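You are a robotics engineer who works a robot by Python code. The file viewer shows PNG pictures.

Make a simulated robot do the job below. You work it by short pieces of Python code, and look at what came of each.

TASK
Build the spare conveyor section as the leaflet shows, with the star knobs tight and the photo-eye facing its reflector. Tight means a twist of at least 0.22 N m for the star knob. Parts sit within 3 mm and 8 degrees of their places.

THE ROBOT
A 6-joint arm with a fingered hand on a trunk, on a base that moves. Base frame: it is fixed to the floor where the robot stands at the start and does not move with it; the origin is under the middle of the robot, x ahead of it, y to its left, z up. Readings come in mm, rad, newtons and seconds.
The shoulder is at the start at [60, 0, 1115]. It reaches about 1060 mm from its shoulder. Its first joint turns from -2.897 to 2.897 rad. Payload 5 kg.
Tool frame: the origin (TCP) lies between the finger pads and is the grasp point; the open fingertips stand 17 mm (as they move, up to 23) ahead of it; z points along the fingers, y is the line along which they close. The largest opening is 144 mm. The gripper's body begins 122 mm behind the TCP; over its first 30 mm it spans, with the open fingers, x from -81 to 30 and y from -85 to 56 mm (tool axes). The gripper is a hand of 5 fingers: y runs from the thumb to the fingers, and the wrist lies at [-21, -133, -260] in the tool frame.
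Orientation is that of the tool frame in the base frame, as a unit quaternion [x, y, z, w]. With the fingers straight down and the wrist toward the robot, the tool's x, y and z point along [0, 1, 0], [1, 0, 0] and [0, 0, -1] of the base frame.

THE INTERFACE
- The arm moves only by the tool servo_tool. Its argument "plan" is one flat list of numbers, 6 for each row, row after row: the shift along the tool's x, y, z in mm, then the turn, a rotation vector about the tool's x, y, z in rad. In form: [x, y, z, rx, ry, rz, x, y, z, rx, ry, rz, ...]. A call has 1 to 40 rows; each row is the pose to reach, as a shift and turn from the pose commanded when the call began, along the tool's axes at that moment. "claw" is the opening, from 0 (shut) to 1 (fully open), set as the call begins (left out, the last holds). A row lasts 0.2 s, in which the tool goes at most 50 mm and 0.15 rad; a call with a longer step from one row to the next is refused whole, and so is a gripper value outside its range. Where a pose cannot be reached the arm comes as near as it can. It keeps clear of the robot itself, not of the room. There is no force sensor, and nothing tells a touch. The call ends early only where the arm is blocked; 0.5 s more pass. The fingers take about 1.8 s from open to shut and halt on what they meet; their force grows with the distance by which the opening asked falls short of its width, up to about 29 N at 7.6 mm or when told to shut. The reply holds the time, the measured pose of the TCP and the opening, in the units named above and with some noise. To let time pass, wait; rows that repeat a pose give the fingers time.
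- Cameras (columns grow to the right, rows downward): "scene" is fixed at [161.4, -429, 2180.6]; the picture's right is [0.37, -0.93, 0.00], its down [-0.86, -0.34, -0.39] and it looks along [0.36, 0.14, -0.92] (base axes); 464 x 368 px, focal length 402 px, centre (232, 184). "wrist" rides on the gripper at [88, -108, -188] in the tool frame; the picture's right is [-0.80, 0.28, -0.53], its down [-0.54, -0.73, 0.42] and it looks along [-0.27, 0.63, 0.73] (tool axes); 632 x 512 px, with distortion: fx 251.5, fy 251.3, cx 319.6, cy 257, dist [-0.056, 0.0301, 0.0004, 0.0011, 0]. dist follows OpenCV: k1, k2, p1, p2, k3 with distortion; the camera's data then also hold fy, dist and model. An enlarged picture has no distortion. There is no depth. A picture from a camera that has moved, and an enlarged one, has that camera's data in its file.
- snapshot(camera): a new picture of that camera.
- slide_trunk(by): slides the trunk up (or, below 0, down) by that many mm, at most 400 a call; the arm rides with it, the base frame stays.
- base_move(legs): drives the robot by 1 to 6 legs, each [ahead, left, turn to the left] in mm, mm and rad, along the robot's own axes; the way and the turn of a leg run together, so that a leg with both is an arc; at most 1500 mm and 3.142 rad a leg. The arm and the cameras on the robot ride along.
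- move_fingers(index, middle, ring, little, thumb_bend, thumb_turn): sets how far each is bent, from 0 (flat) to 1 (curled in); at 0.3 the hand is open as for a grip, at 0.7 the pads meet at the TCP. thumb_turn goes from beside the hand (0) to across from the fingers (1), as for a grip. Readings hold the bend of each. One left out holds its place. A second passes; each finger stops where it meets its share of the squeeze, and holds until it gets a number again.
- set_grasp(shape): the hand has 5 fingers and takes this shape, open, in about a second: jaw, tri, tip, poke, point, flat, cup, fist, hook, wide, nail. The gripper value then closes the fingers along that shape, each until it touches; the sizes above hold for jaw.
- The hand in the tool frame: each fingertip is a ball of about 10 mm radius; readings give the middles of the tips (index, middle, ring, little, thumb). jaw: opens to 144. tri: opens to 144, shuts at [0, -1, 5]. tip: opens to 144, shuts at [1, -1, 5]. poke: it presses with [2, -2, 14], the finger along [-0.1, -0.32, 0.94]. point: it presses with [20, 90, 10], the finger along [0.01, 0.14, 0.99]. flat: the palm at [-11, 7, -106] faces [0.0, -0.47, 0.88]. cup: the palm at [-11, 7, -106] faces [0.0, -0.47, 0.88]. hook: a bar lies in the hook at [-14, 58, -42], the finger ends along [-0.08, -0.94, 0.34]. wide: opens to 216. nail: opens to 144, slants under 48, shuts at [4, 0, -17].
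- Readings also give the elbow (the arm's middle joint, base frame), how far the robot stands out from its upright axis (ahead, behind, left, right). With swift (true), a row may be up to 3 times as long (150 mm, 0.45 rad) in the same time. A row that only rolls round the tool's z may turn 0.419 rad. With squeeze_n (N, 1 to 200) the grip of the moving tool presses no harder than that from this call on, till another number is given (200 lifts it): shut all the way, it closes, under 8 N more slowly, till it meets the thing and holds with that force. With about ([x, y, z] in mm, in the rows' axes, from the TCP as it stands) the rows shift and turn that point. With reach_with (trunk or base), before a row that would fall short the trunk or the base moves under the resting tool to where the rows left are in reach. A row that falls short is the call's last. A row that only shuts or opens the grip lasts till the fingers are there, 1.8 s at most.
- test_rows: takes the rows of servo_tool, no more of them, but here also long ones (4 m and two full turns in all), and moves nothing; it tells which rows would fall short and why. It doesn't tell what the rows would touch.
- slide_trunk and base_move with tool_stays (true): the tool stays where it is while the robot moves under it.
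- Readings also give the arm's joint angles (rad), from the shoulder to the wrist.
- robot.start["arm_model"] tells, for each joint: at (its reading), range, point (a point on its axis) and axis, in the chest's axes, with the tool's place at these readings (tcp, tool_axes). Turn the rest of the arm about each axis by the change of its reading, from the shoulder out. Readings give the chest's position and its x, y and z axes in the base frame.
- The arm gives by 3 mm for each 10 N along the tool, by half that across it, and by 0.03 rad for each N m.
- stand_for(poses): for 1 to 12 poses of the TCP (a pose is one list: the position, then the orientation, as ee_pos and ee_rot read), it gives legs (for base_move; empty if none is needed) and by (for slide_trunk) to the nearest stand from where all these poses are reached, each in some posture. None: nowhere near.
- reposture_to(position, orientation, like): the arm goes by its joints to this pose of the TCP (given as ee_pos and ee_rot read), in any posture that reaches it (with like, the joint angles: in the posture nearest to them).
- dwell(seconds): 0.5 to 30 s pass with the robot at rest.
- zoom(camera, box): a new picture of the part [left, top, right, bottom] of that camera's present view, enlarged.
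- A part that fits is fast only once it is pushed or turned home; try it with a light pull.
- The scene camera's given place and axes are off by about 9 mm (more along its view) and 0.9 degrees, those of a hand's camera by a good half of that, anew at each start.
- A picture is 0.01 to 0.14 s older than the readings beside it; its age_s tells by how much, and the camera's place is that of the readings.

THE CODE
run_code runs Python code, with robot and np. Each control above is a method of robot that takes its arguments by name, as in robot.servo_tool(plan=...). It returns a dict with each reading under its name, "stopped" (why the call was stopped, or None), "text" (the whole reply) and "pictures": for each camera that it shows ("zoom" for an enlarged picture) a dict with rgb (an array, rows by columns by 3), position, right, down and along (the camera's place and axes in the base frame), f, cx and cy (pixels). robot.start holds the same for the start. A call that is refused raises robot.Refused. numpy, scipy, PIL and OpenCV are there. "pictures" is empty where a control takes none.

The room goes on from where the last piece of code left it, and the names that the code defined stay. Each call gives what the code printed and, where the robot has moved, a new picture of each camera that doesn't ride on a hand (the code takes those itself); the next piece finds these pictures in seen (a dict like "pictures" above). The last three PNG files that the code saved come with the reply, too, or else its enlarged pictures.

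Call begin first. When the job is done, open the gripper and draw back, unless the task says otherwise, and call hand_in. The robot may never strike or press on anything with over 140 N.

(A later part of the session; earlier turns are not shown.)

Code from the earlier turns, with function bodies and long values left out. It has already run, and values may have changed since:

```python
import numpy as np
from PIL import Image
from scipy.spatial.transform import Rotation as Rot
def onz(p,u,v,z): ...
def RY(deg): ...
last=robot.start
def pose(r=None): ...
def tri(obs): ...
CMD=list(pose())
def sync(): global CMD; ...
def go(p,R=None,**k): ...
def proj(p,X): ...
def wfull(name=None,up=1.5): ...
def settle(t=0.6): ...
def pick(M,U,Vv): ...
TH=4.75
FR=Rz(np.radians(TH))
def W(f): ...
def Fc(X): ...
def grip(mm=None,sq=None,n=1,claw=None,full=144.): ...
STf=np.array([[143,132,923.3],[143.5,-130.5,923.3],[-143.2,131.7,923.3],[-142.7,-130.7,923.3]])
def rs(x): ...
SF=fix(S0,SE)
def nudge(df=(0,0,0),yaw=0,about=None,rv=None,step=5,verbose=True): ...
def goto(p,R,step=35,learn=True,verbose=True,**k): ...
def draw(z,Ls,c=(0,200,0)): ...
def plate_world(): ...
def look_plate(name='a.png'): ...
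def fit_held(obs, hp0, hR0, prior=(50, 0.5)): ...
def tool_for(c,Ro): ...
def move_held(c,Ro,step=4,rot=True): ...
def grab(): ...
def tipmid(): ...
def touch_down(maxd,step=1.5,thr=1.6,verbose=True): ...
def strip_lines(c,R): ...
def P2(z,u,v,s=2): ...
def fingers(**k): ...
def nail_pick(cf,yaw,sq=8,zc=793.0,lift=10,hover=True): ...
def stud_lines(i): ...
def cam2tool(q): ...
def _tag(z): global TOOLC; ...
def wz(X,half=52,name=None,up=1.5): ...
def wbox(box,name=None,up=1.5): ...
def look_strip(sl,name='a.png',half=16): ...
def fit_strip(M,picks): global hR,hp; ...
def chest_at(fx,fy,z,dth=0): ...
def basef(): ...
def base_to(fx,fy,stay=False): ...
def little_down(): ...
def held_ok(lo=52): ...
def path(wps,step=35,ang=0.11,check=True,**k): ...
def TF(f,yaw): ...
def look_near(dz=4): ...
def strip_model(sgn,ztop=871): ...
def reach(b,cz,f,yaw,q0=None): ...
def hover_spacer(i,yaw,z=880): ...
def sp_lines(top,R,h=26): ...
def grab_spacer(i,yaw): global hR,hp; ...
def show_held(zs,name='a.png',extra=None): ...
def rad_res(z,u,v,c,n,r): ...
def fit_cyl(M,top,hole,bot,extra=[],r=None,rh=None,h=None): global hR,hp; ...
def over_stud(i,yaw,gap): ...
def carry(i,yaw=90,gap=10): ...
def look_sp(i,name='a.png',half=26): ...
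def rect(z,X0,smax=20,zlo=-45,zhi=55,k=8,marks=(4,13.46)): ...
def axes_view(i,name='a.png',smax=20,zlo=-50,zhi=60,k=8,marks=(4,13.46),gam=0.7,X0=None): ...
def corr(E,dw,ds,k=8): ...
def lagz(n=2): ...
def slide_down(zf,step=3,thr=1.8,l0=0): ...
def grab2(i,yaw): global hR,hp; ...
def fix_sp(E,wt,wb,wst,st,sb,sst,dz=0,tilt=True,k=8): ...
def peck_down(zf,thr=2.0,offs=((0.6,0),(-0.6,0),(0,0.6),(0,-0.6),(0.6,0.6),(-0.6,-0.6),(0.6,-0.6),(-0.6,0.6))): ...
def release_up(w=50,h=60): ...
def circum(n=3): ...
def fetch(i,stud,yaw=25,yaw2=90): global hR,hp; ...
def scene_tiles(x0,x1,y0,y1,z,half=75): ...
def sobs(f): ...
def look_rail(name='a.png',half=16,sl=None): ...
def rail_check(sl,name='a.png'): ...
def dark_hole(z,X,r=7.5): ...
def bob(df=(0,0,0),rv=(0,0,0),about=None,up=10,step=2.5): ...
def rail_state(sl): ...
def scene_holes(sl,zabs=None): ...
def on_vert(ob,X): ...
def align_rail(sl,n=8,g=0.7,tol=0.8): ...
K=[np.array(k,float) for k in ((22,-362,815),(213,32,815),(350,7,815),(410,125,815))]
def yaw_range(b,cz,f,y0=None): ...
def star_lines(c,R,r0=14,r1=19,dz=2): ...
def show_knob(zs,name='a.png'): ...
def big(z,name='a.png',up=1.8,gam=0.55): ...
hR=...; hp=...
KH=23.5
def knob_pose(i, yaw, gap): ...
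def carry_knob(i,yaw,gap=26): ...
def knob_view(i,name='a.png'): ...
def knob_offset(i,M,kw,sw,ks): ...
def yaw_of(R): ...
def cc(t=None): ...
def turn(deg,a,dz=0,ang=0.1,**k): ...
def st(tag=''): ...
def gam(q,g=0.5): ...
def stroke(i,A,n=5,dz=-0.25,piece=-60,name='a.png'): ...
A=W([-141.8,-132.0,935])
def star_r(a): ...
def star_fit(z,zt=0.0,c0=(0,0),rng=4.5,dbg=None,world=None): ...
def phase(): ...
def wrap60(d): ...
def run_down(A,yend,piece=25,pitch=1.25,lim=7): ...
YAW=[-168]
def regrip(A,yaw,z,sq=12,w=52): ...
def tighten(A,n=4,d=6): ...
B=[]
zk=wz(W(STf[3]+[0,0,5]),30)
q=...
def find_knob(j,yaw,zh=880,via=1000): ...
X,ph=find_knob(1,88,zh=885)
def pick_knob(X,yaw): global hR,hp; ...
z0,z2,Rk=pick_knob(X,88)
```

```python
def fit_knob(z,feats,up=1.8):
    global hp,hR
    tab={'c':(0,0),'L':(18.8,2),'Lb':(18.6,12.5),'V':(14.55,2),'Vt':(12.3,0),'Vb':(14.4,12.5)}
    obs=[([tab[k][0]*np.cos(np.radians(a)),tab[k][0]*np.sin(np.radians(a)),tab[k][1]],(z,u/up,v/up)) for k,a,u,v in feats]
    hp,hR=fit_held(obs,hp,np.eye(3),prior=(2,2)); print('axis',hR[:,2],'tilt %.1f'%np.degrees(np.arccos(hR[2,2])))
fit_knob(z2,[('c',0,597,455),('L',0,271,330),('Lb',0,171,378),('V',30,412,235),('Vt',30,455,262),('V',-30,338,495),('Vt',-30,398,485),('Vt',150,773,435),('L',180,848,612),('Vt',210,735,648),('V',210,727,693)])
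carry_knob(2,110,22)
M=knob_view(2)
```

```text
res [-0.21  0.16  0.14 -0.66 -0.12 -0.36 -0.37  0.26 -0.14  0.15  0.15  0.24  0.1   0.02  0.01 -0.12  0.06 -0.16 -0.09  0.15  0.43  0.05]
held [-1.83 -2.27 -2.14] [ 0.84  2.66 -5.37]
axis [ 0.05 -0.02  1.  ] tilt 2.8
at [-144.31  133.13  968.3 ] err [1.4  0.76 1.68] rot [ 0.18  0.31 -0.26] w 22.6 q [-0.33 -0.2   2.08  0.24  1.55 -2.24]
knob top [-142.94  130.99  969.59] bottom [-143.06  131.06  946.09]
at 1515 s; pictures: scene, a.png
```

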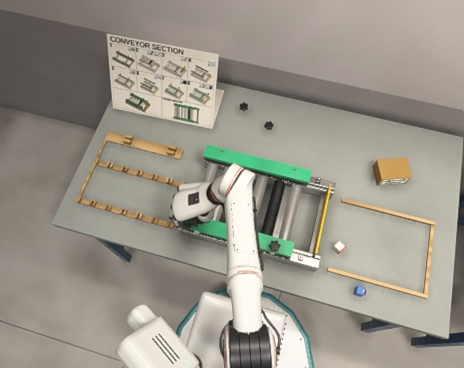

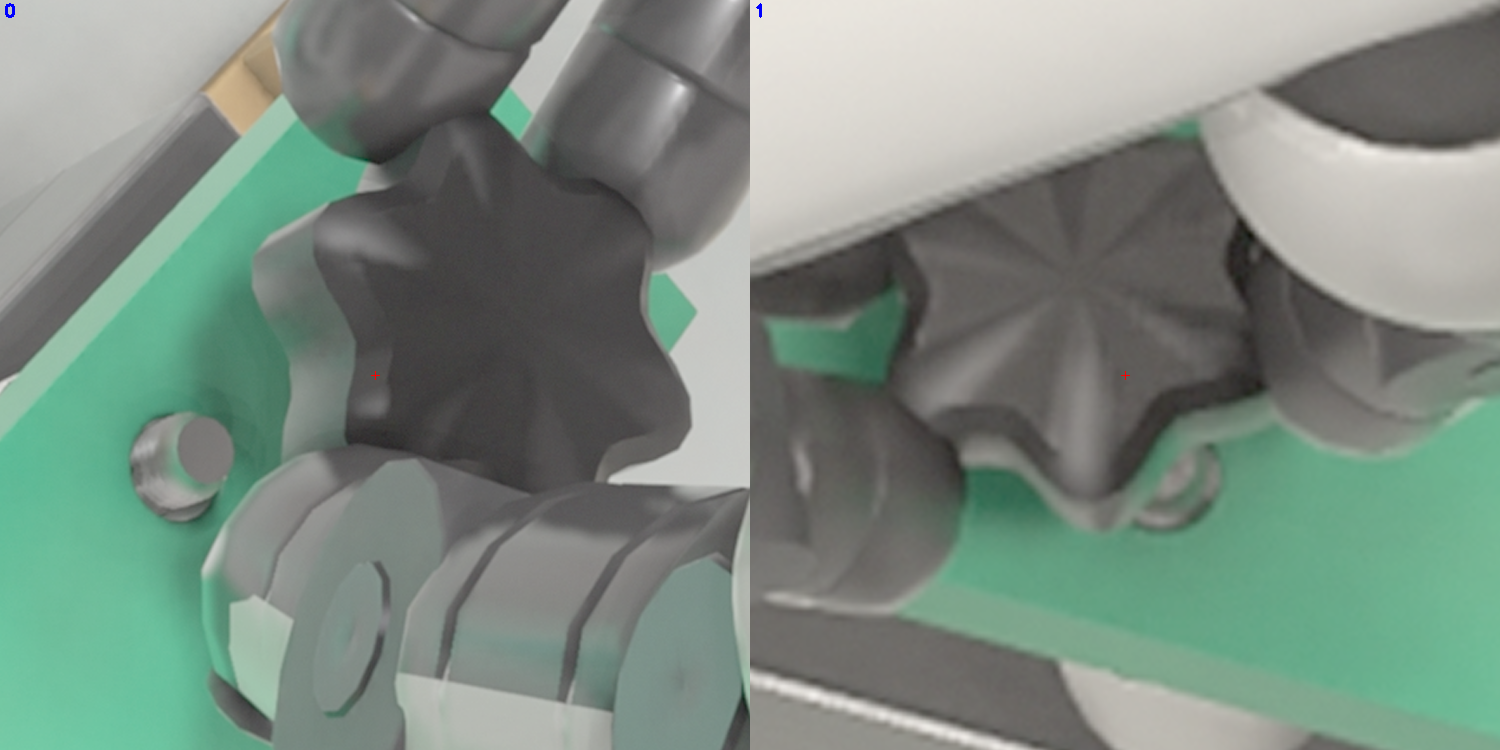

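```python
d=knob_offset(2,M,(525,324),(205,450),(1075,281))
z=M[0][0][0]; p,Rt=z['tool']; print(np.array(proj(z,p+Rt@hp))-pick(M,525,324)[1:], last['fingertips'])
print('wrist only',Fc(onz(*pick(M,525,324),(p+Rt@hp)[2])),Fc(onz(*pick(M,205,450),925)))
```

```text
knob [-141.03  134.06  965.82] [0.07 0.07] stud [-142.35  131.66  918.72] [0.2 0.2] diff [ 1.33  2.4  47.1 ]
[-4.27 -2.87] [[12.1, 17.6, 6.2], [-11.6, 20.6, 4.9], [-35.4, -5.8, -92.7], [-52.3, -8.3, -100.2], [1.2, -25.8, 4.7]]
wrist only [-142.2   131.26  969.59] [-144.18  127.97  925.  ]
at 1515 s; pictures: none, as the robot has not moved
```

```python
bob([-1.6,-2.7,-2],up=5)
M=knob_view(2)
```

```text
knob top [-145.42  128.21  967.19] bottom [-145.51  128.28  943.69]
at 1516 s; pictures: scene, a.png
```

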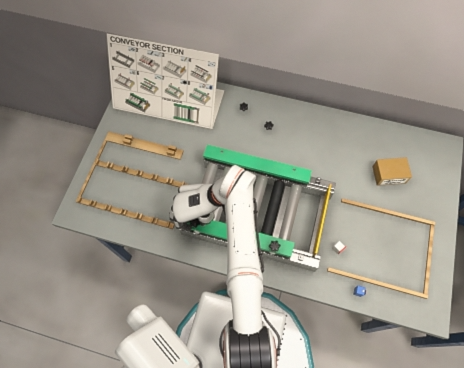

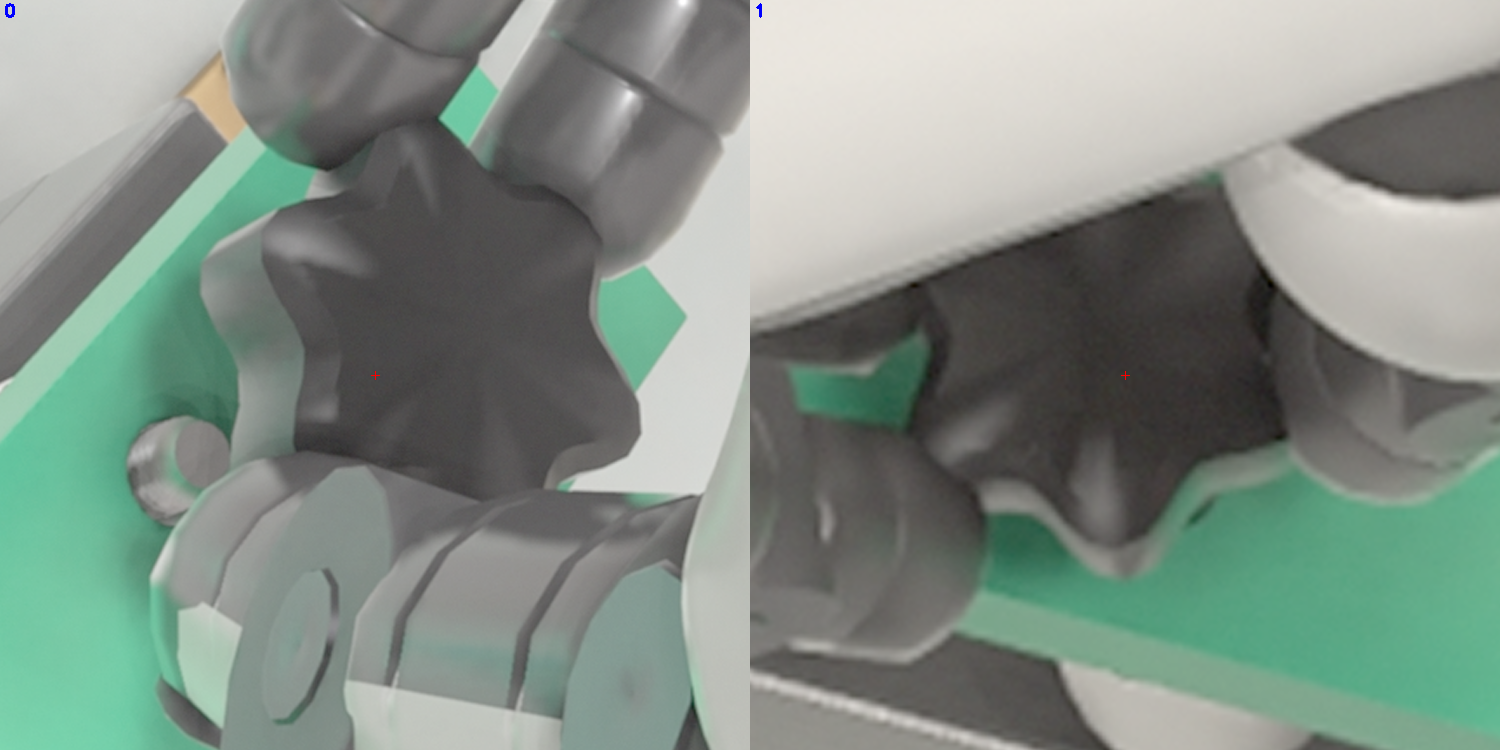

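```python
d=knob_offset(2,M,(474,331),(202,454),(1097,328))
z=M[0][0][0]; p,Rt=z['tool']
dw=Fc(onz(*pick(M,474,331),(p+Rt@hp)[2]))-Fc(onz(*pick(M,202,454),924.5)); print('wrist only',dw)
def put_knob(dxy,gap):
    z0=CMD[0][2]; nudge([dxy[0],dxy[1],-(gap-3)],step=3)
    for k in range(9):
        nudge([0,0,-1.5],step=2,verbose=False); l=(pose()[0]-CMD[0])@FR; print('z %.1f lag'%pose()[0][2],l)
        if l[2]>2.7: break
    print('went down',z0-pose()[0][2],'gap was',gap); st()
put_knob(-(d[:2]+dw[:2])/2,d[2]-KH)
M=knob_view(2)
```

```text
knob [-143.54  131.52  963.05] [0.23 0.23] stud [-142.1   131.75  918.32] [0.05 0.05] diff [-1.44 -0.24 44.73]
wrist only [-0.84  0.41 42.69]
moved [  1.49  -0.12 -18.7 ] [0. 0. 0.] at [-145.96  130.15  946.7 ] lag [-0.35  0.27 -0.36] w 23.2
z 945.5 lag [-1.36 -1.05 -0.06]
z 945.3 lag [-1.36 -1.05  1.24]
z 945.1 lag [-1.46 -1.04  2.54]
z 944.8 lag [-0.63 -0.71  3.74]
went down 20.491267748985024 gap was 21.228889981715497
 yaw 109.9 z 944.8 lag [-0.63 -0.71  3.74] rot [ 0.12  0.07 -0.04] cc [-2.65 -2.08] r 24.0 x [ 12.  -12.    0.8] knob [-143.05  128.12]
knob top [-143.61  128.29  947.02] bottom [-143.73  128.45  923.52]
at 1522 s; pictures: scene, a.png
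```

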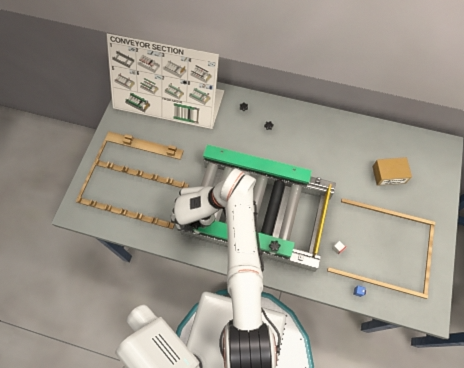

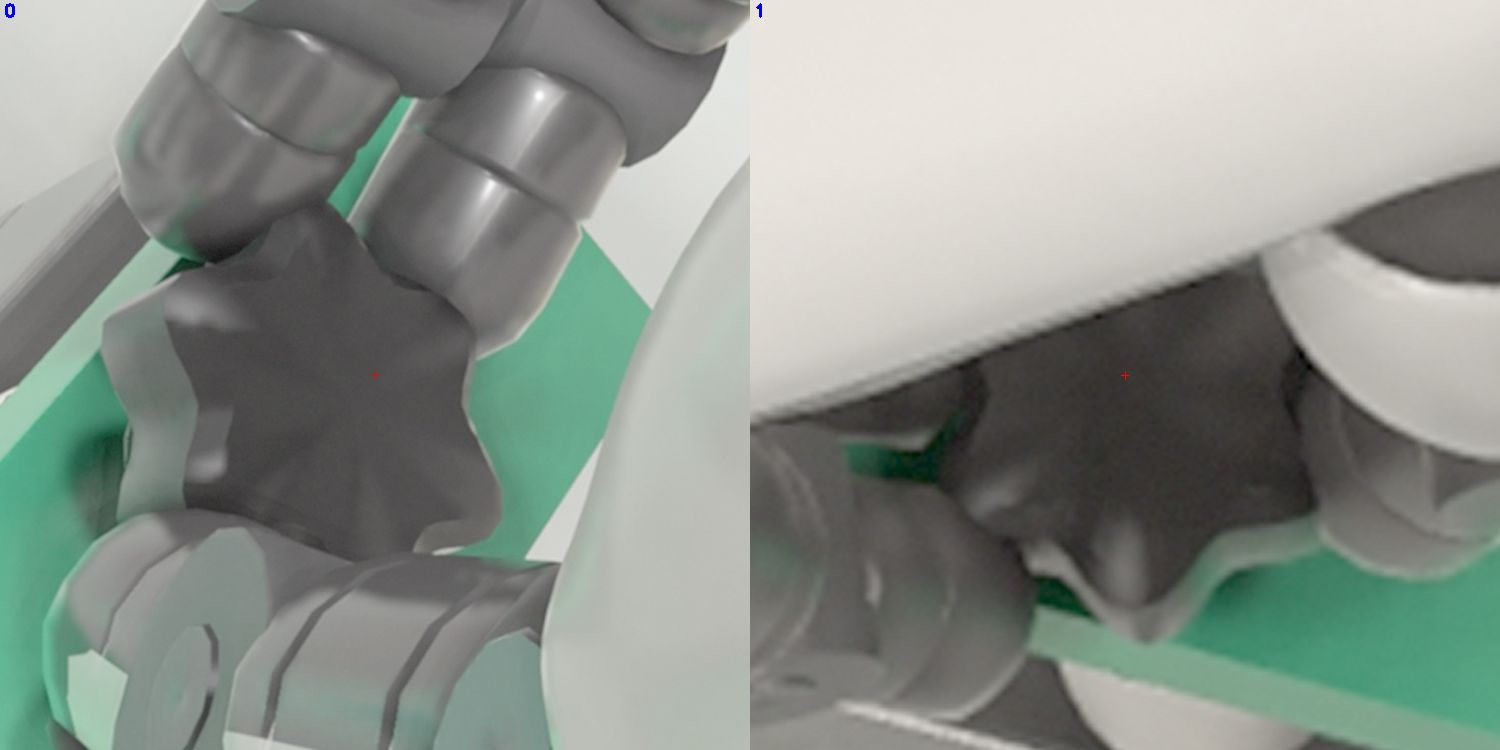

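```python
def start_thread(yend,l=1.9):
    nudge([0,0,(pose()[0]-CMD[0])[2]-l],step=2,verbose=False); st()
    A=CMD[0]+CMD[1]@(hp+hR[:,2]*8); print('axis',Fc(A)); y=yaw_of(CMD[1]); KN=[]
    n=int(np.ceil((y-yend)/50)); d=(y-yend)/n
    for k in range(n):
        turn(-d,A,dz=-1.25*d/360); settle(0.5); st(); p,R=pose(); KN.append(p+R@np.r_[cc()[0],0])
    YAW[0]=yend
    l=(pose()[0]-CMD[0])[2]; zb=pose()[0][2]
    nudge([0,0,l+2.5],step=2); eng=pose()[0][2]-zb<1.6; print('engaged' if eng else 'NOT engaged')
    nudge([0,0,-2.5],step=2,verbose=False)
    return eng,np.mean(KN,0),zb
eng,A,zb=start_thread(-160); print(Fc(A),zb)
(s,ph,cx,cy),z=phase(); big(z,'a.png',1.2)
```

```text
yaw 109.9 z 944.9 lag [-0.63 -0.71  2.  ] rot [0.12 0.07 0.07] cc [-2.65 -2.08] r 24.0 x [ 12.  -12.    0.8] knob [-143.05  128.13]
axis [-143.21  128.32  937.07]
 yaw 64.9 z 946.0 lag [-0.87  0.03  3.26] rot [ 0.47  0.15 -0.04] cc [-2.77 -1.45] r 23.6 x [ 12.  -12.5   0.3] knob [-142.79  128.66]
 yaw 19.9 z 944.2 lag [-0.56  1.13  1.61] rot [ 0.16 -0.33  0.5 ] cc [-3.35 -1.56] r 24.0 x [ 12.  -12.1   0.2] knob [-142.5   128.17]
 yaw -25.0 z 944.3 lag [0.73 2.03 1.87] rot [ 0.34 -0.29  0.12] cc [-3.35 -1.56] r 24.0 x [ 12.  -12.1   0.2] knob [-142.5   128.56]
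 yaw -70.0 z 943.5 lag [1.33 1.66 1.22] rot [ 0.17 -0.49  0.15] cc [-3.35 -1.56] r 24.0 x [ 12.  -12.1   0.2] knob [-143.17  128.72]
 yaw -115.0 z 943.7 lag [2.   0.08 1.58] rot [ 0.06 -0.41  0.  ] cc [-2.5  -1.48] r 23.4 x [ 12.  -11.8  -0.5] knob [-142.26  127.99]
 yaw -160.0 z 943.2 lag [ 0.9  -2.06  1.24] rot [-0.38 -0.52  0.28] cc [-3.3  -1.24] r 23.7 x [ 12.  -11.3  -0.5] knob [-143.86  127.38]
moved [0.  0.  0.5] [-0.11  0.23  0.16] at [-143.88  123.86  943.7 ] lag [ 0.9  -2.06 -2.  ] w 23.4
engaged
[-142.84  128.25  944.24] 943.2
at 1540 s; pictures: scene, a.png
```

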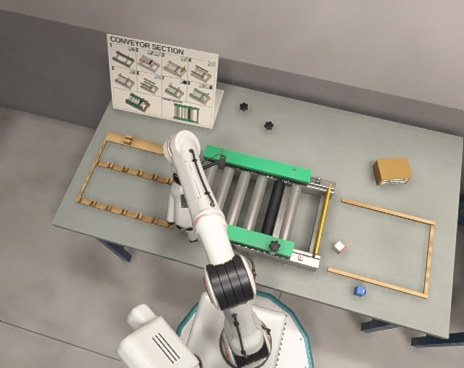

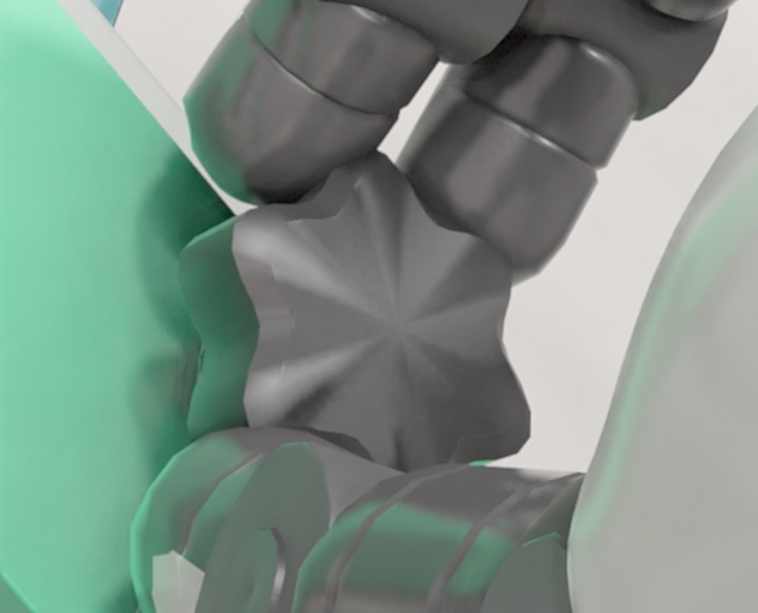

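```python
def screw_down(A,zg,y0,y1,nmax=8):
    for k in range(nmax):
        regrip(A,y0,zg); hit,z=run_down(A,y1,piece=(y0-y1)/round((y0-y1)/(40 if k<2 else 25))); zg-=1.25*(y0-y1)/360
        if hit: break
    big(z,'a.png',1.2); return hit
hit=screw_down(A,zb-0.5,135,-160)
```

```text
grip w 52.4 tips [[12.0, 36.3, 6.6], [-11.6, 35.6, 5.8], [-35.9, -8.9, -80.1], [-52.5, -11.9, -88.6], [-0.4, -37.8, 4.0]] bend [0.56, 0.56, 0.96, 0.97, 0.55, 1.0]
grip w 25.7 tips [[11.3, 21.2, 6.1], [-11.6, 22.7, 4.4], [-35.7, -8.7, -87.8], [-51.0, -10.3, -96.1], [-0.3, -24.0, 4.4]] bend [0.63, 0.63, 0.99, 1.0, 0.62, 1.0]
grip yaw 135.0 z 941.9 lag [-0.29  0.41 -0.8 ] rot [-0.08  0.22 -0.1 ] cc [-1.56  0.41] r 24.4 x [ 11.3 -11.6  -0.3] knob [-141.62  129.35]
phase 28.0 score 1.05 -0.5 0.7
y93 sl1 lz0.0 rz0.07; y51 sl0 lz-0.3 rz0.09; y9 sl-1 lz-0.2 rz0.07; y-34 sl-2 lz0.6 rz0.00; y-76 sl0 lz0.4 rz0.08; y-118 sl0 lz0.6 rz0.04; y-160 sl-1 lz0.5 rz0.16; 
 yaw -160.0 z 942.2 lag [-0.37 -1.15  0.52] rot [-0.18  0.14  0.16] cc [-3.3   0.56] r 24.8 x [ 11.2 -12.   -0.5] knob [-143.94  130.34]
grip w 52.3 tips [[12.3, 36.4, 6.1], [-12.8, 35.8, 5.0], [-35.5, -11.5, -80.1], [-52.6, -10.9, -87.6], [-0.5, -37.0, 3.7]] bend [0.56, 0.56, 0.96, 0.96, 0.55, 1.0]
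grip w 24.4 tips [[11.8, 21.1, 6.4], [-12.8, 21.7, 5.4], [-35.2, -9.2, -88.1], [-50.6, -9.0, -96.4], [-0.1, -23.3, 4.7]] bend [0.63, 0.64, 1.0, 1.0, 0.63, 1.0]
grip yaw 135.0 z 941.5 lag [-0.2   0.41 -0.18] rot [-0.29  0.14  0.05] cc [-1.    0.74] r 24.1 x [ 11.8 -12.8  -0.1] knob [-142.15  129.18]
phase 22.0 score 1.06 0.7 0.3
y93 sl-3 lz0.1 rz0.30; y51 sl-3 lz0.5 rz0.20; y9 sl-3 lz-0.0 rz-0.09; y-34 sl-5 lz0.5 rz0.16; y-76 sl-2 lz-0.8 rz0.19; y-118 sl-1 lz-0.3 rz0.51; y-160 sl-5 lz-0.1 rz0.16; 
 yaw -160.0 z 940.6 lag [-1.99  1.09 -0.05] rot [-0.27  0.21  0.16] cc [ 0.94 -0.1 ] r 24.5 x [ 12.9 -12.8   0. ] knob [-143.47  128.83]
grip w 51.5 tips [[12.7, 34.9, 5.9], [-13.5, 36.6, 6.3], [-35.9, -9.8, -78.7], [-51.5, -10.5, -89.0], [0.1, -37.9, 3.5]] bend [0.56, 0.55, 0.95, 0.97, 0.55, 1.0]
grip w 22.7 tips [[12.9, 20.2, 5.5], [-13.4, 20.9, 5.8], [-35.6, -10.3, -83.7], [-50.9, -11.3, -92.3], [-0.1, -24.9, 4.0]] bend [0.64, 0.64, 0.98, 0.99, 0.63, 1.0]
grip yaw 135.0 z 939.9 lag [-1.34  1.1  -0.75] rot [0.07 0.15 0.05] cc [-0.8  -0.27] r 24.6 x [ 12.9 -13.4  -0.1] knob [-142.72  129.02]
phase 12.0 score 1.12 0.3 0.7
y110 sl-2 lz-0.7 rz0.38; y86 sl-3 lz-0.5 rz0.45; y61 sl-1 lz1.1 rz0.23; y37 sl-2 lz0.6 rz0.43; y12 sl0 lz0.6 rz0.48; y-12 sl0 lz0.5 rz-0.12; y-37 sl-2 lz-0.2 rz0.39; y-62 sl-2 lz0.7 rz0.38; y-86 sl-1 lz0.7 rz0.10; y-111 sl1 lz0.1 rz0.34; y-135 sl-1 lz0.1 rz0.43; y-160 sl-3 lz1.4 rz0.57; 
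 yaw -160.0 z 941.0 lag [-0.2   0.94  1.37] rot [0.23 0.11 0.57] cc [-0.48 -1.24] r 24.0 x [ 13.1 -12.3  -1. ] knob [-141.1   130.42]
grip w 52.1 tips [[12.5, 36.1, 4.5], [-12.2, 36.0, 5.4], [-35.1, -9.9, -79.9], [-52.8, -12.0, -89.3], [0.3, -37.3, 3.7]] bend [0.56, 0.55, 0.95, 0.97, 0.56, 1.0]
grip w 26.6 tips [[12.1, 20.8, 5.4], [-13.4, 22.5, 5.8], [-34.9, -9.8, -80.8], [-50.7, -11.1, -90.6], [0.2, -24.8, 3.3]] bend [0.64, 0.63, 0.96, 0.98, 0.62, 1.0]
grip yaw 135.0 z 938.8 lag [ 0.34 -0.34 -0.83] rot [0.   0.   0.15] cc [-1.09 -0.11] r 24.7 x [ 12.1 -13.1   0.2] knob [-140.95  127.89]
phase 5.0 score 1.03 -0.5 1.9
y110 sl-3 lz-0.9 rz0.13; y86 sl-2 lz-0.8 rz0.45; y61 sl-2 lz0.2 rz0.23; y37 sl-3 lz-0.7 rz0.43; y12 sl-3 lz-0.4 rz0.32; y-12 sl-2 lz1.2 rz0.37; y-37 sl-5 lz0.7 rz0.39; y-62 sl-4 lz0.9 rz0.16; y-86 sl-3 lz0.2 rz0.45; y-111 sl-3 lz0.6 rz0.34; y-135 sl-6 lz0.0 rz0.06; y-160 sl-8 lz-0.1 rz0.06; 
SLIP after 295.0
 yaw -160.0 z 938.5 lag [ 0.59  0.78 -0.1 ] rot [-0.14 -0.18  0.06] cc [-0.45 -0.7 ] r 24.9 x [ 11.6 -13.2  -0.6] knob [-140.81  130.03]
at 1679 s; pictures: scene, a.png
```

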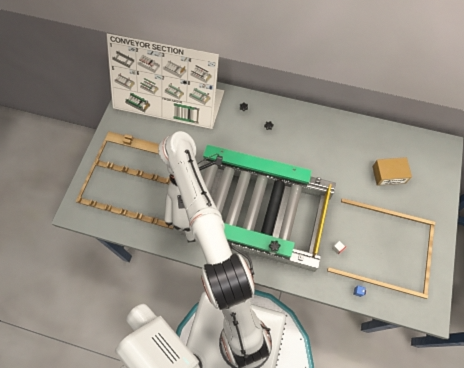

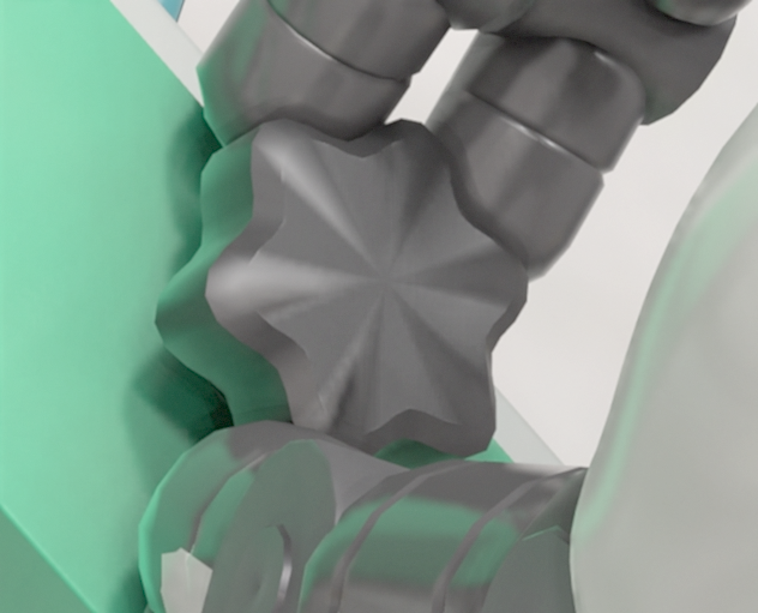

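```python
def finish(A,yend,d=12,lim=20):
    (s,prev,cx,cy),z=phase(); slip=0; L=[]
    while YAW[0]-d>=yend:
        turn(-d,A,dz=-1.25*d/360,ang=0.06); YAW[0]-=d; settle(0.5)
        (s,ph,cx,cy),z=phase(); dd=wrap60(ph-prev); slip+=dd; prev=ph; rz=np.degrees(Rot.from_matrix(pose()[1]@CMD[1].T).as_rotvec()[2]); L.append((dd,rz))
        print('y%.0f sl%.0f rz%.2f;'%(YAW[0],slip,rz),end=' ')
        if slip<-lim and len(L)>1 and L[-1][0]<-0.6*d and L[-1][0]+L[-2][0]<-1.0*d: print('\nSTALL'); st(); return True,z
    print(); return False,z
regrip(A,135,938.3); hit,z=finish(A,-160); big(z,'a.png',1.2)
```

```text
grip w 52.7 tips [[11.9, 36.2, 4.6], [-13.3, 35.7, 5.8], [-34.7, -9.9, -78.7], [-52.3, -11.2, -89.1], [0.7, -38.9, 3.5]] bend [0.56, 0.56, 0.95, 0.97, 0.56, 1.0]
grip w 26.9 tips [[11.8, 19.3, 4.8], [-13.2, 21.8, 5.1], [-35.0, -9.4, -83.1], [-50.8, -11.1, -91.4], [0.4, -25.3, 3.4]] bend [0.64, 0.64, 0.97, 0.99, 0.62, 1.0]
grip yaw 135.0 z 939.4 lag [-0.23  0.01  1.1 ] rot [0.11 0.04 0.15] cc [-2.83 -0.71] r 24.8 x [ 11.8 -13.2  -0.7] knob [-139.87  129.05]
y123 sl-3 rz0.32; y111 sl-5 rz0.60; y99 sl-5 rz0.39; y87 sl-7 rz0.31; y75 sl-8 rz0.61; y63 sl-11 rz0.93; y51 sl-12 rz0.53; y39 sl-13 rz0.82; y27 sl-17 rz0.92; y15 sl-20 rz1.12; y3 sl-21 rz1.17; y-9 sl-25 rz1.17; y-21 sl-28 rz1.14; y-33 sl-32 rz1.34; y-45 sl-38 rz0.66; y-57 sl-51 rz0.79; 
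STALL
 yaw -57.0 z 938.0 lag [ 0.4  -0.58  0.37] rot [ 0.22 -0.42  0.79] cc [ 0.38 -0.16] r 24.6 x [ 13.5 -13.5  -0.7] knob [-142.76  128.85]
at 1720 s; pictures: scene, a.png
```

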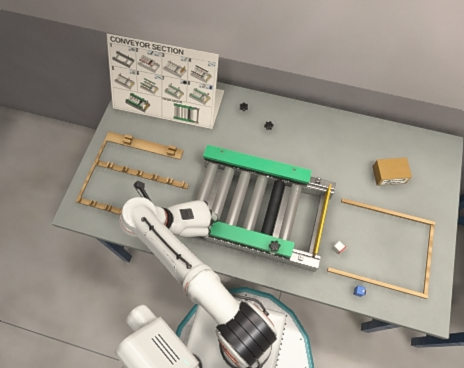

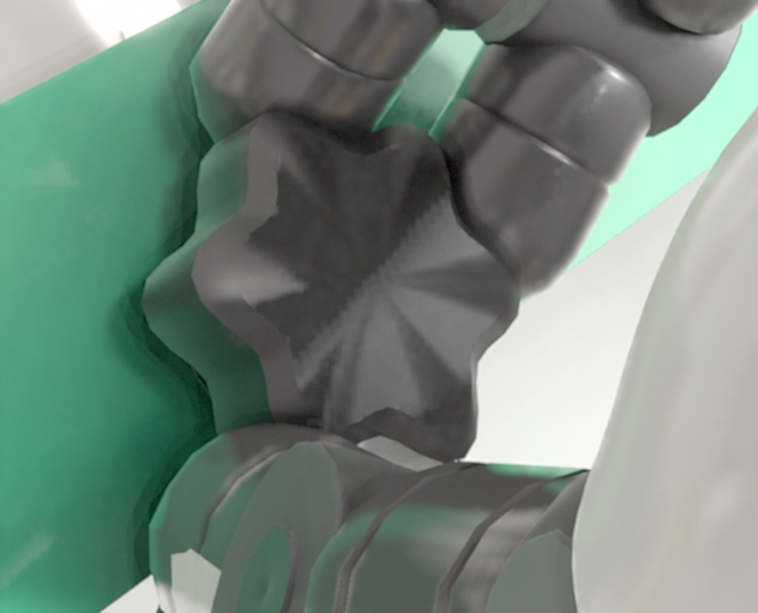

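```python
grip(54,sq=12,n=2); go(CMD[0]+[0,0,62],CMD[1],step=15,verbose=False)
path([(W([-50,60,1000]),RY(TH-10))],verbose=False)
X,ph=find_knob(2,25,zh=880,via=985)
z0,z2,Rk=pick_knob(X,25)
```

```text
grip w 54.4 tips [[12.2, 37.2, 6.6], [-12.1, 36.4, 6.5], [-35.4, -9.1, -79.1], [-51.9, -11.6, -87.9], [-0.7, -38.6, 3.8]] bend [0.55, 0.55, 0.95, 0.96, 0.55, 1.0]
at [351.16   8.37 881.7 ] err [1.16 1.37 1.7 ] rot [0.07 0.09 0.41] w 54.6 q [-0.06  0.74  1.05  0.08  0.89 -0.76]
score 1.1774012403535943 phase -26.0 knob [352.15   7.12 821.5 ]
grip w 51.3 tips [[11.5, 34.6, 5.2], [-12.4, 34.7, 5.1], [-34.8, -10.0, -78.2], [-50.9, -10.8, -87.7], [-0.5, -35.9, 3.5]] bend [0.56, 0.56, 0.95, 0.96, 0.55, 1.0]
at [349.87   8.58 820.6 ] err [-1.37  1.88 -0.9 ] rot [0.07 0.09 0.41] w 51.3 q [-0.06  0.78  1.13  0.17  0.76 -0.78]
grip w 23.2 tips [[12.1, 15.6, 4.7], [-11.6, 20.7, 5.6], [-35.2, -9.6, -83.0], [-50.0, -11.1, -90.7], [0.9, -25.4, 4.5]] bend [0.67, 0.65, 0.96, 0.98, 0.61, 1.0]
moved [ 0.85  1.74 25.9 ] [0. 0. 0.] at [350.72  10.31 846.6 ] lag [-0.52  3.62  0.1 ] w 20.5
cc [-2.5  -2.97] 23.55162687521941
at 1739 s; pictures: scene, a.png, b.png
```

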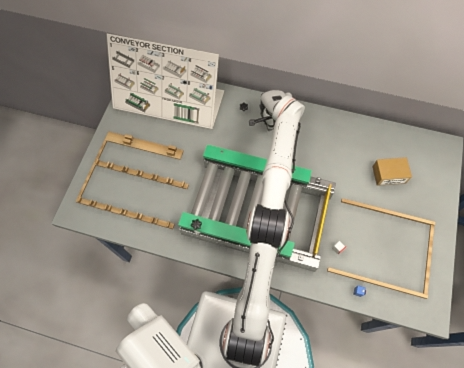

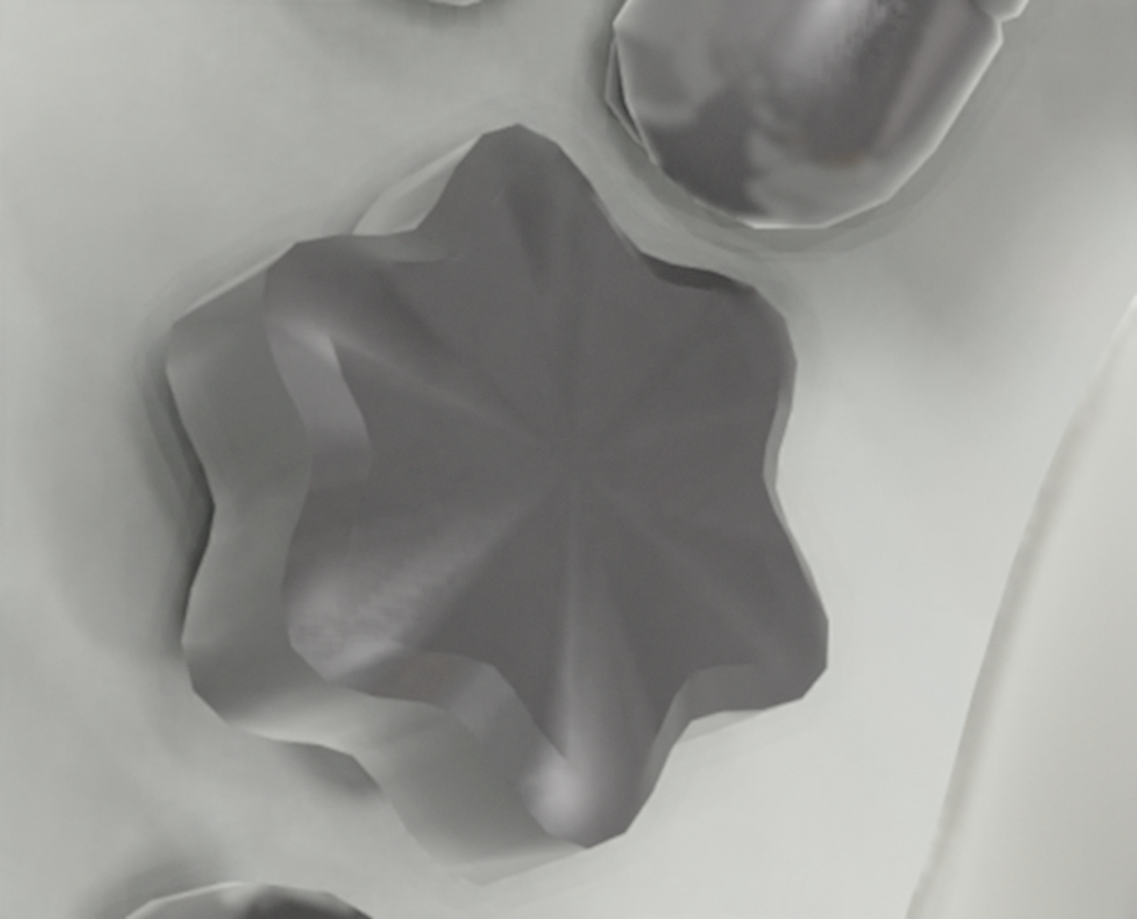

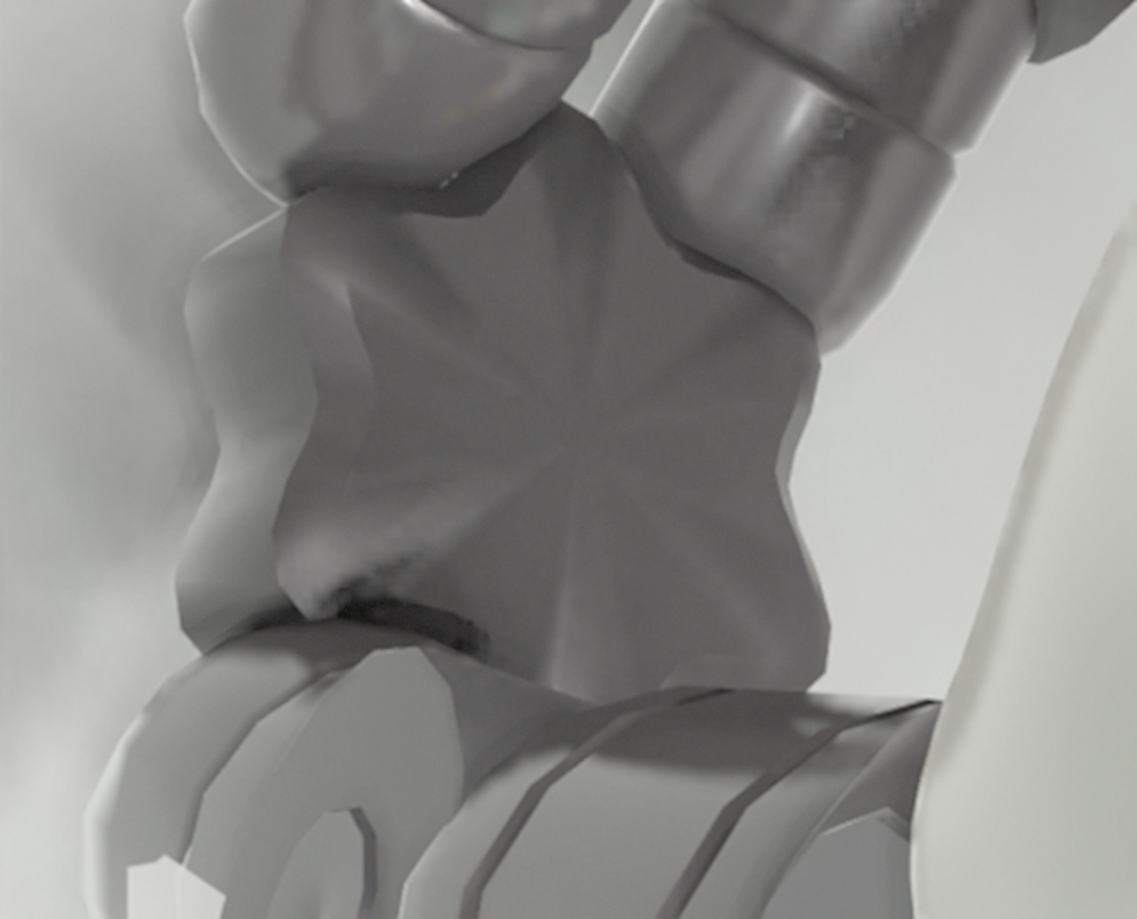

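```python
fit_knob(z2,[('c',0,583,430),('L',0,286,208),('Lb',0,197,264),('V',-30,317,403),('Vt',-30,376,392),('Vb',-30,220,455),('L',-60,280,585),('Lb',-60,181,628),('Vt',30,481,216),('L',60,562,99),('Vt',90,685,261),('Vt',150,775,473),('L',180,826,672)])
carry_knob(1,90,22)
bob([-0.5,-2,0],up=5)
M=knob_view(1)
```

```text
res [-0.03  0.28  0.3   0.21  0.    0.36 -0.05 -0.2  -0.05  0.21 -0.08 -0.25 -0.03 -0.13  0.01 -0.08  0.07 -0.12  0.02  0.01 -0.26 -0.27  0.26 -0.01 -0.06  0.01]
held [-2.2  -3.09 -2.3 ] [-0.11 -0.52 11.01]
axis [-0.01  0.    1.  ] tilt 0.5
at [ 140.58 -126.35  967.6 ] err [-0.7   1.06  1.08] rot [ 0.08 -0.06 -0.05] w 22.0 q [ 0.24  0.5   1.22 -0.01  1.94 -2.46]
knob top [ 141.69 -130.57  969.  ] bottom [ 141.66 -130.51  945.5 ]
at 1747 s; pictures: scene, a.png
```

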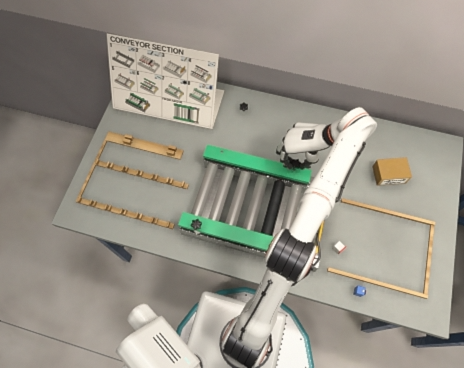

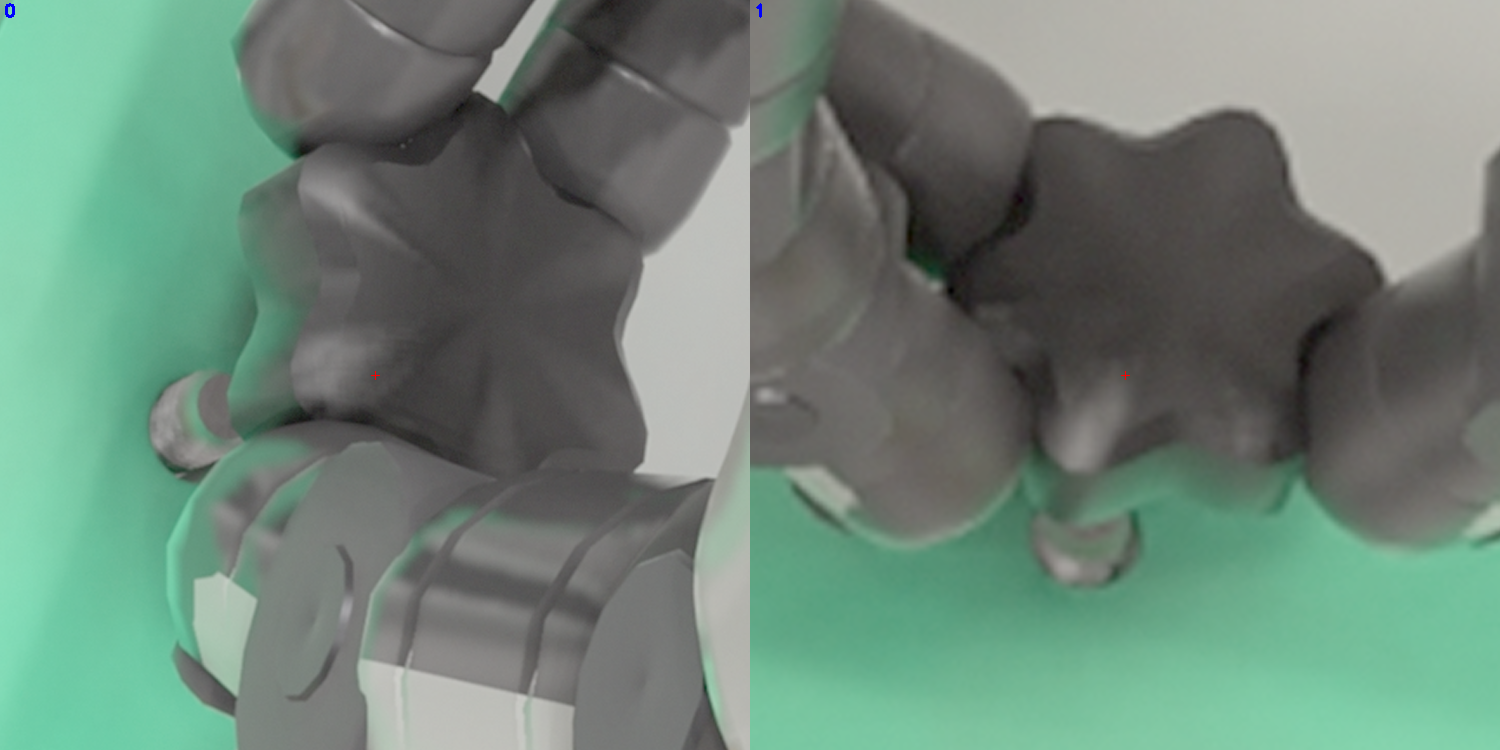

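```python
def knob_offset2(i,M,sw):
    zw,zs=M[0][0][0],M[0][1][0]; p,Rt=zw['tool']; c=p+Rt@hp-[0,0,2]; obs=[];dbg=[]
    for q in (zw,zs):
        q=dict(q); q['rgb']=(255*(q['rgb']/255.)**2).astype(np.uint8); R=RY(TH+yaw_of(Rt))
        s,ph,cx,cy=star_fit(q,0,rng=5.2,dbg=dbg,world=(c,R)); X=c+R@[cx,cy,0]; print('score %.2f'%s,ph,Fc(X)); obs.append((q,*proj(q,X)))
    A,ra=tri(obs); X0=W(STf[i]); B,rb=tri([pick(M,*sw),(SF,*proj(SF,X0))])
    dw=Fc(onz(*obs[0],c[2]))-Fc(onz(*pick(M,*sw),924.5)); ds=Fc(onz(*obs[1],c[2]-1.2))-STf[i]
    print('tri',(A-B)@FR,ra,rb,'wrist only',dw,'scene only',ds); Image.fromarray(np.hstack(dbg)).resize((1000,500)).save('b.png')
    return (A-B)@FR,dw,ds
d,dw,ds=knob_offset2(1,M,(227,406))
```

```text
score 0.77 -19.0 [ 142.49 -130.57  967.  ]
score 1.05 -19.0 [ 143.28 -131.77  967.  ]
tri [ 1.82 -1.23 39.61] [0.33 0.33] [0.4 0.4] wrist only [ 0.98 -2.23 42.5 ] scene only [ 0.37 -1.39 42.5 ]
at 1747 s; pictures: b.png
```

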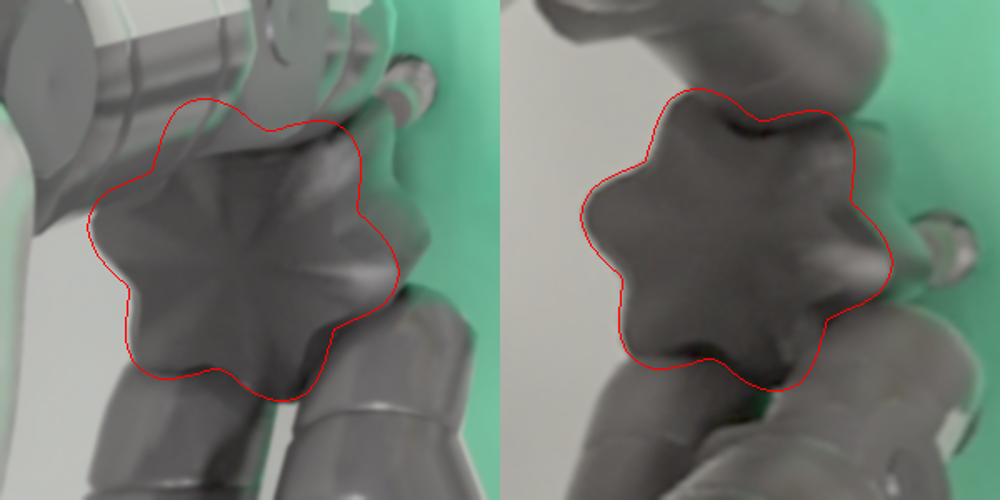

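```python
put_knob([-1.3,1.4],19)
print([yaw_range(basef(),958,[f[0],f[1],942]) for f in STf[:2]])
eng,A,zb=start_thread(-125); print(Fc(A),zb)
(s,ph,cx,cy),z=phase(); big(z,'a.png',1.2)
```

```text
moved [ -1.14   2.   -16.3 ] [0. 0. 0.] at [ 138.62 -126.99  949.6 ] lag [-0.58  0.59 -1.35] w 21.8
z 948.3 lag [ 0.81  0.38 -1.15]
z 947.7 lag [-0.35  0.98 -0.25]
z 946.5 lag [-0.82  0.11  0.05]
z 944.7 lag [ 0.33 -0.58 -0.25]
z 944.2 lag [ 0.33 -0.48  0.75]
z 944.9 lag [-0.98  0.63  2.95]
went down 22.04976940971983 gap was 19
 yaw 90.0 z 944.9 lag [-0.98  0.63  2.95] rot [ 0.04 -0.15 -0.03] cc [-4.49 -3.01] r 23.7 x [ 11.7 -11.6   0.4] knob [ 142.71 -129.97]
[([132, -100], 24, np.float64(0.68)), ([111, -141], -1, np.float64(0.65))]
 yaw 90.0 z 945.0 lag [-0.98  0.63  2.  ] rot [ 0.04 -0.15 -0.03] cc [-4.49 -3.01] r 23.7 x [ 11.7 -11.6   0.4] knob [ 142.71 -129.97]
axis [ 141.42 -130.67  937.28]
 yaw 47.0 z 943.2 lag [-0.76 -1.2   0.35] rot [ 0.19 -0.36  0.2 ] cc [-2.92 -2.26] r 23.5 x [ 12.5 -11.6   1.8] knob [ 141.74 -131.75]
 yaw 4.0 z 944.9 lag [1.16 1.98 2.2 ] rot [ 0.15 -0.23  0.02] cc [-2.92 -2.26] r 23.5 x [ 12.5 -11.6   1.8] knob [ 143.46 -129.33]
 yaw -39.0 z 944.6 lag [1.67 1.9  2.05] rot [-0.13 -0.34 -0.05] cc [-2.92 -2.26] r 23.5 x [ 12.5 -11.6   1.8] knob [ 143.29 -129.83]
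 yaw -82.0 z 943.5 lag [0.65 2.31 1.1 ] rot [-0.31 -0.21  0.11] cc [-3.64 -2.42] r 23.5 x [ 12.9 -12.9   1.8] knob [ 140.76 -129.23]
 yaw -125.0 z 944.0 lag [ 2.41 -0.38  1.75] rot [-0.45 -0.54  0.12] cc [-4.3  -2.82] r 23.6 x [ 12.  -12.9   0.3] knob [ 141.97 -130.09]
moved [-0.74  0.76  0.1 ] [-0.07  0.15 -0.03] at [ 143.15 -134.09  944.1 ] lag [ 1.68  0.38 -2.4 ] w 20.9
engaged
[ 142.24 -130.05  943.99] 944.0
at 1771 s; pictures: scene, a.png
```

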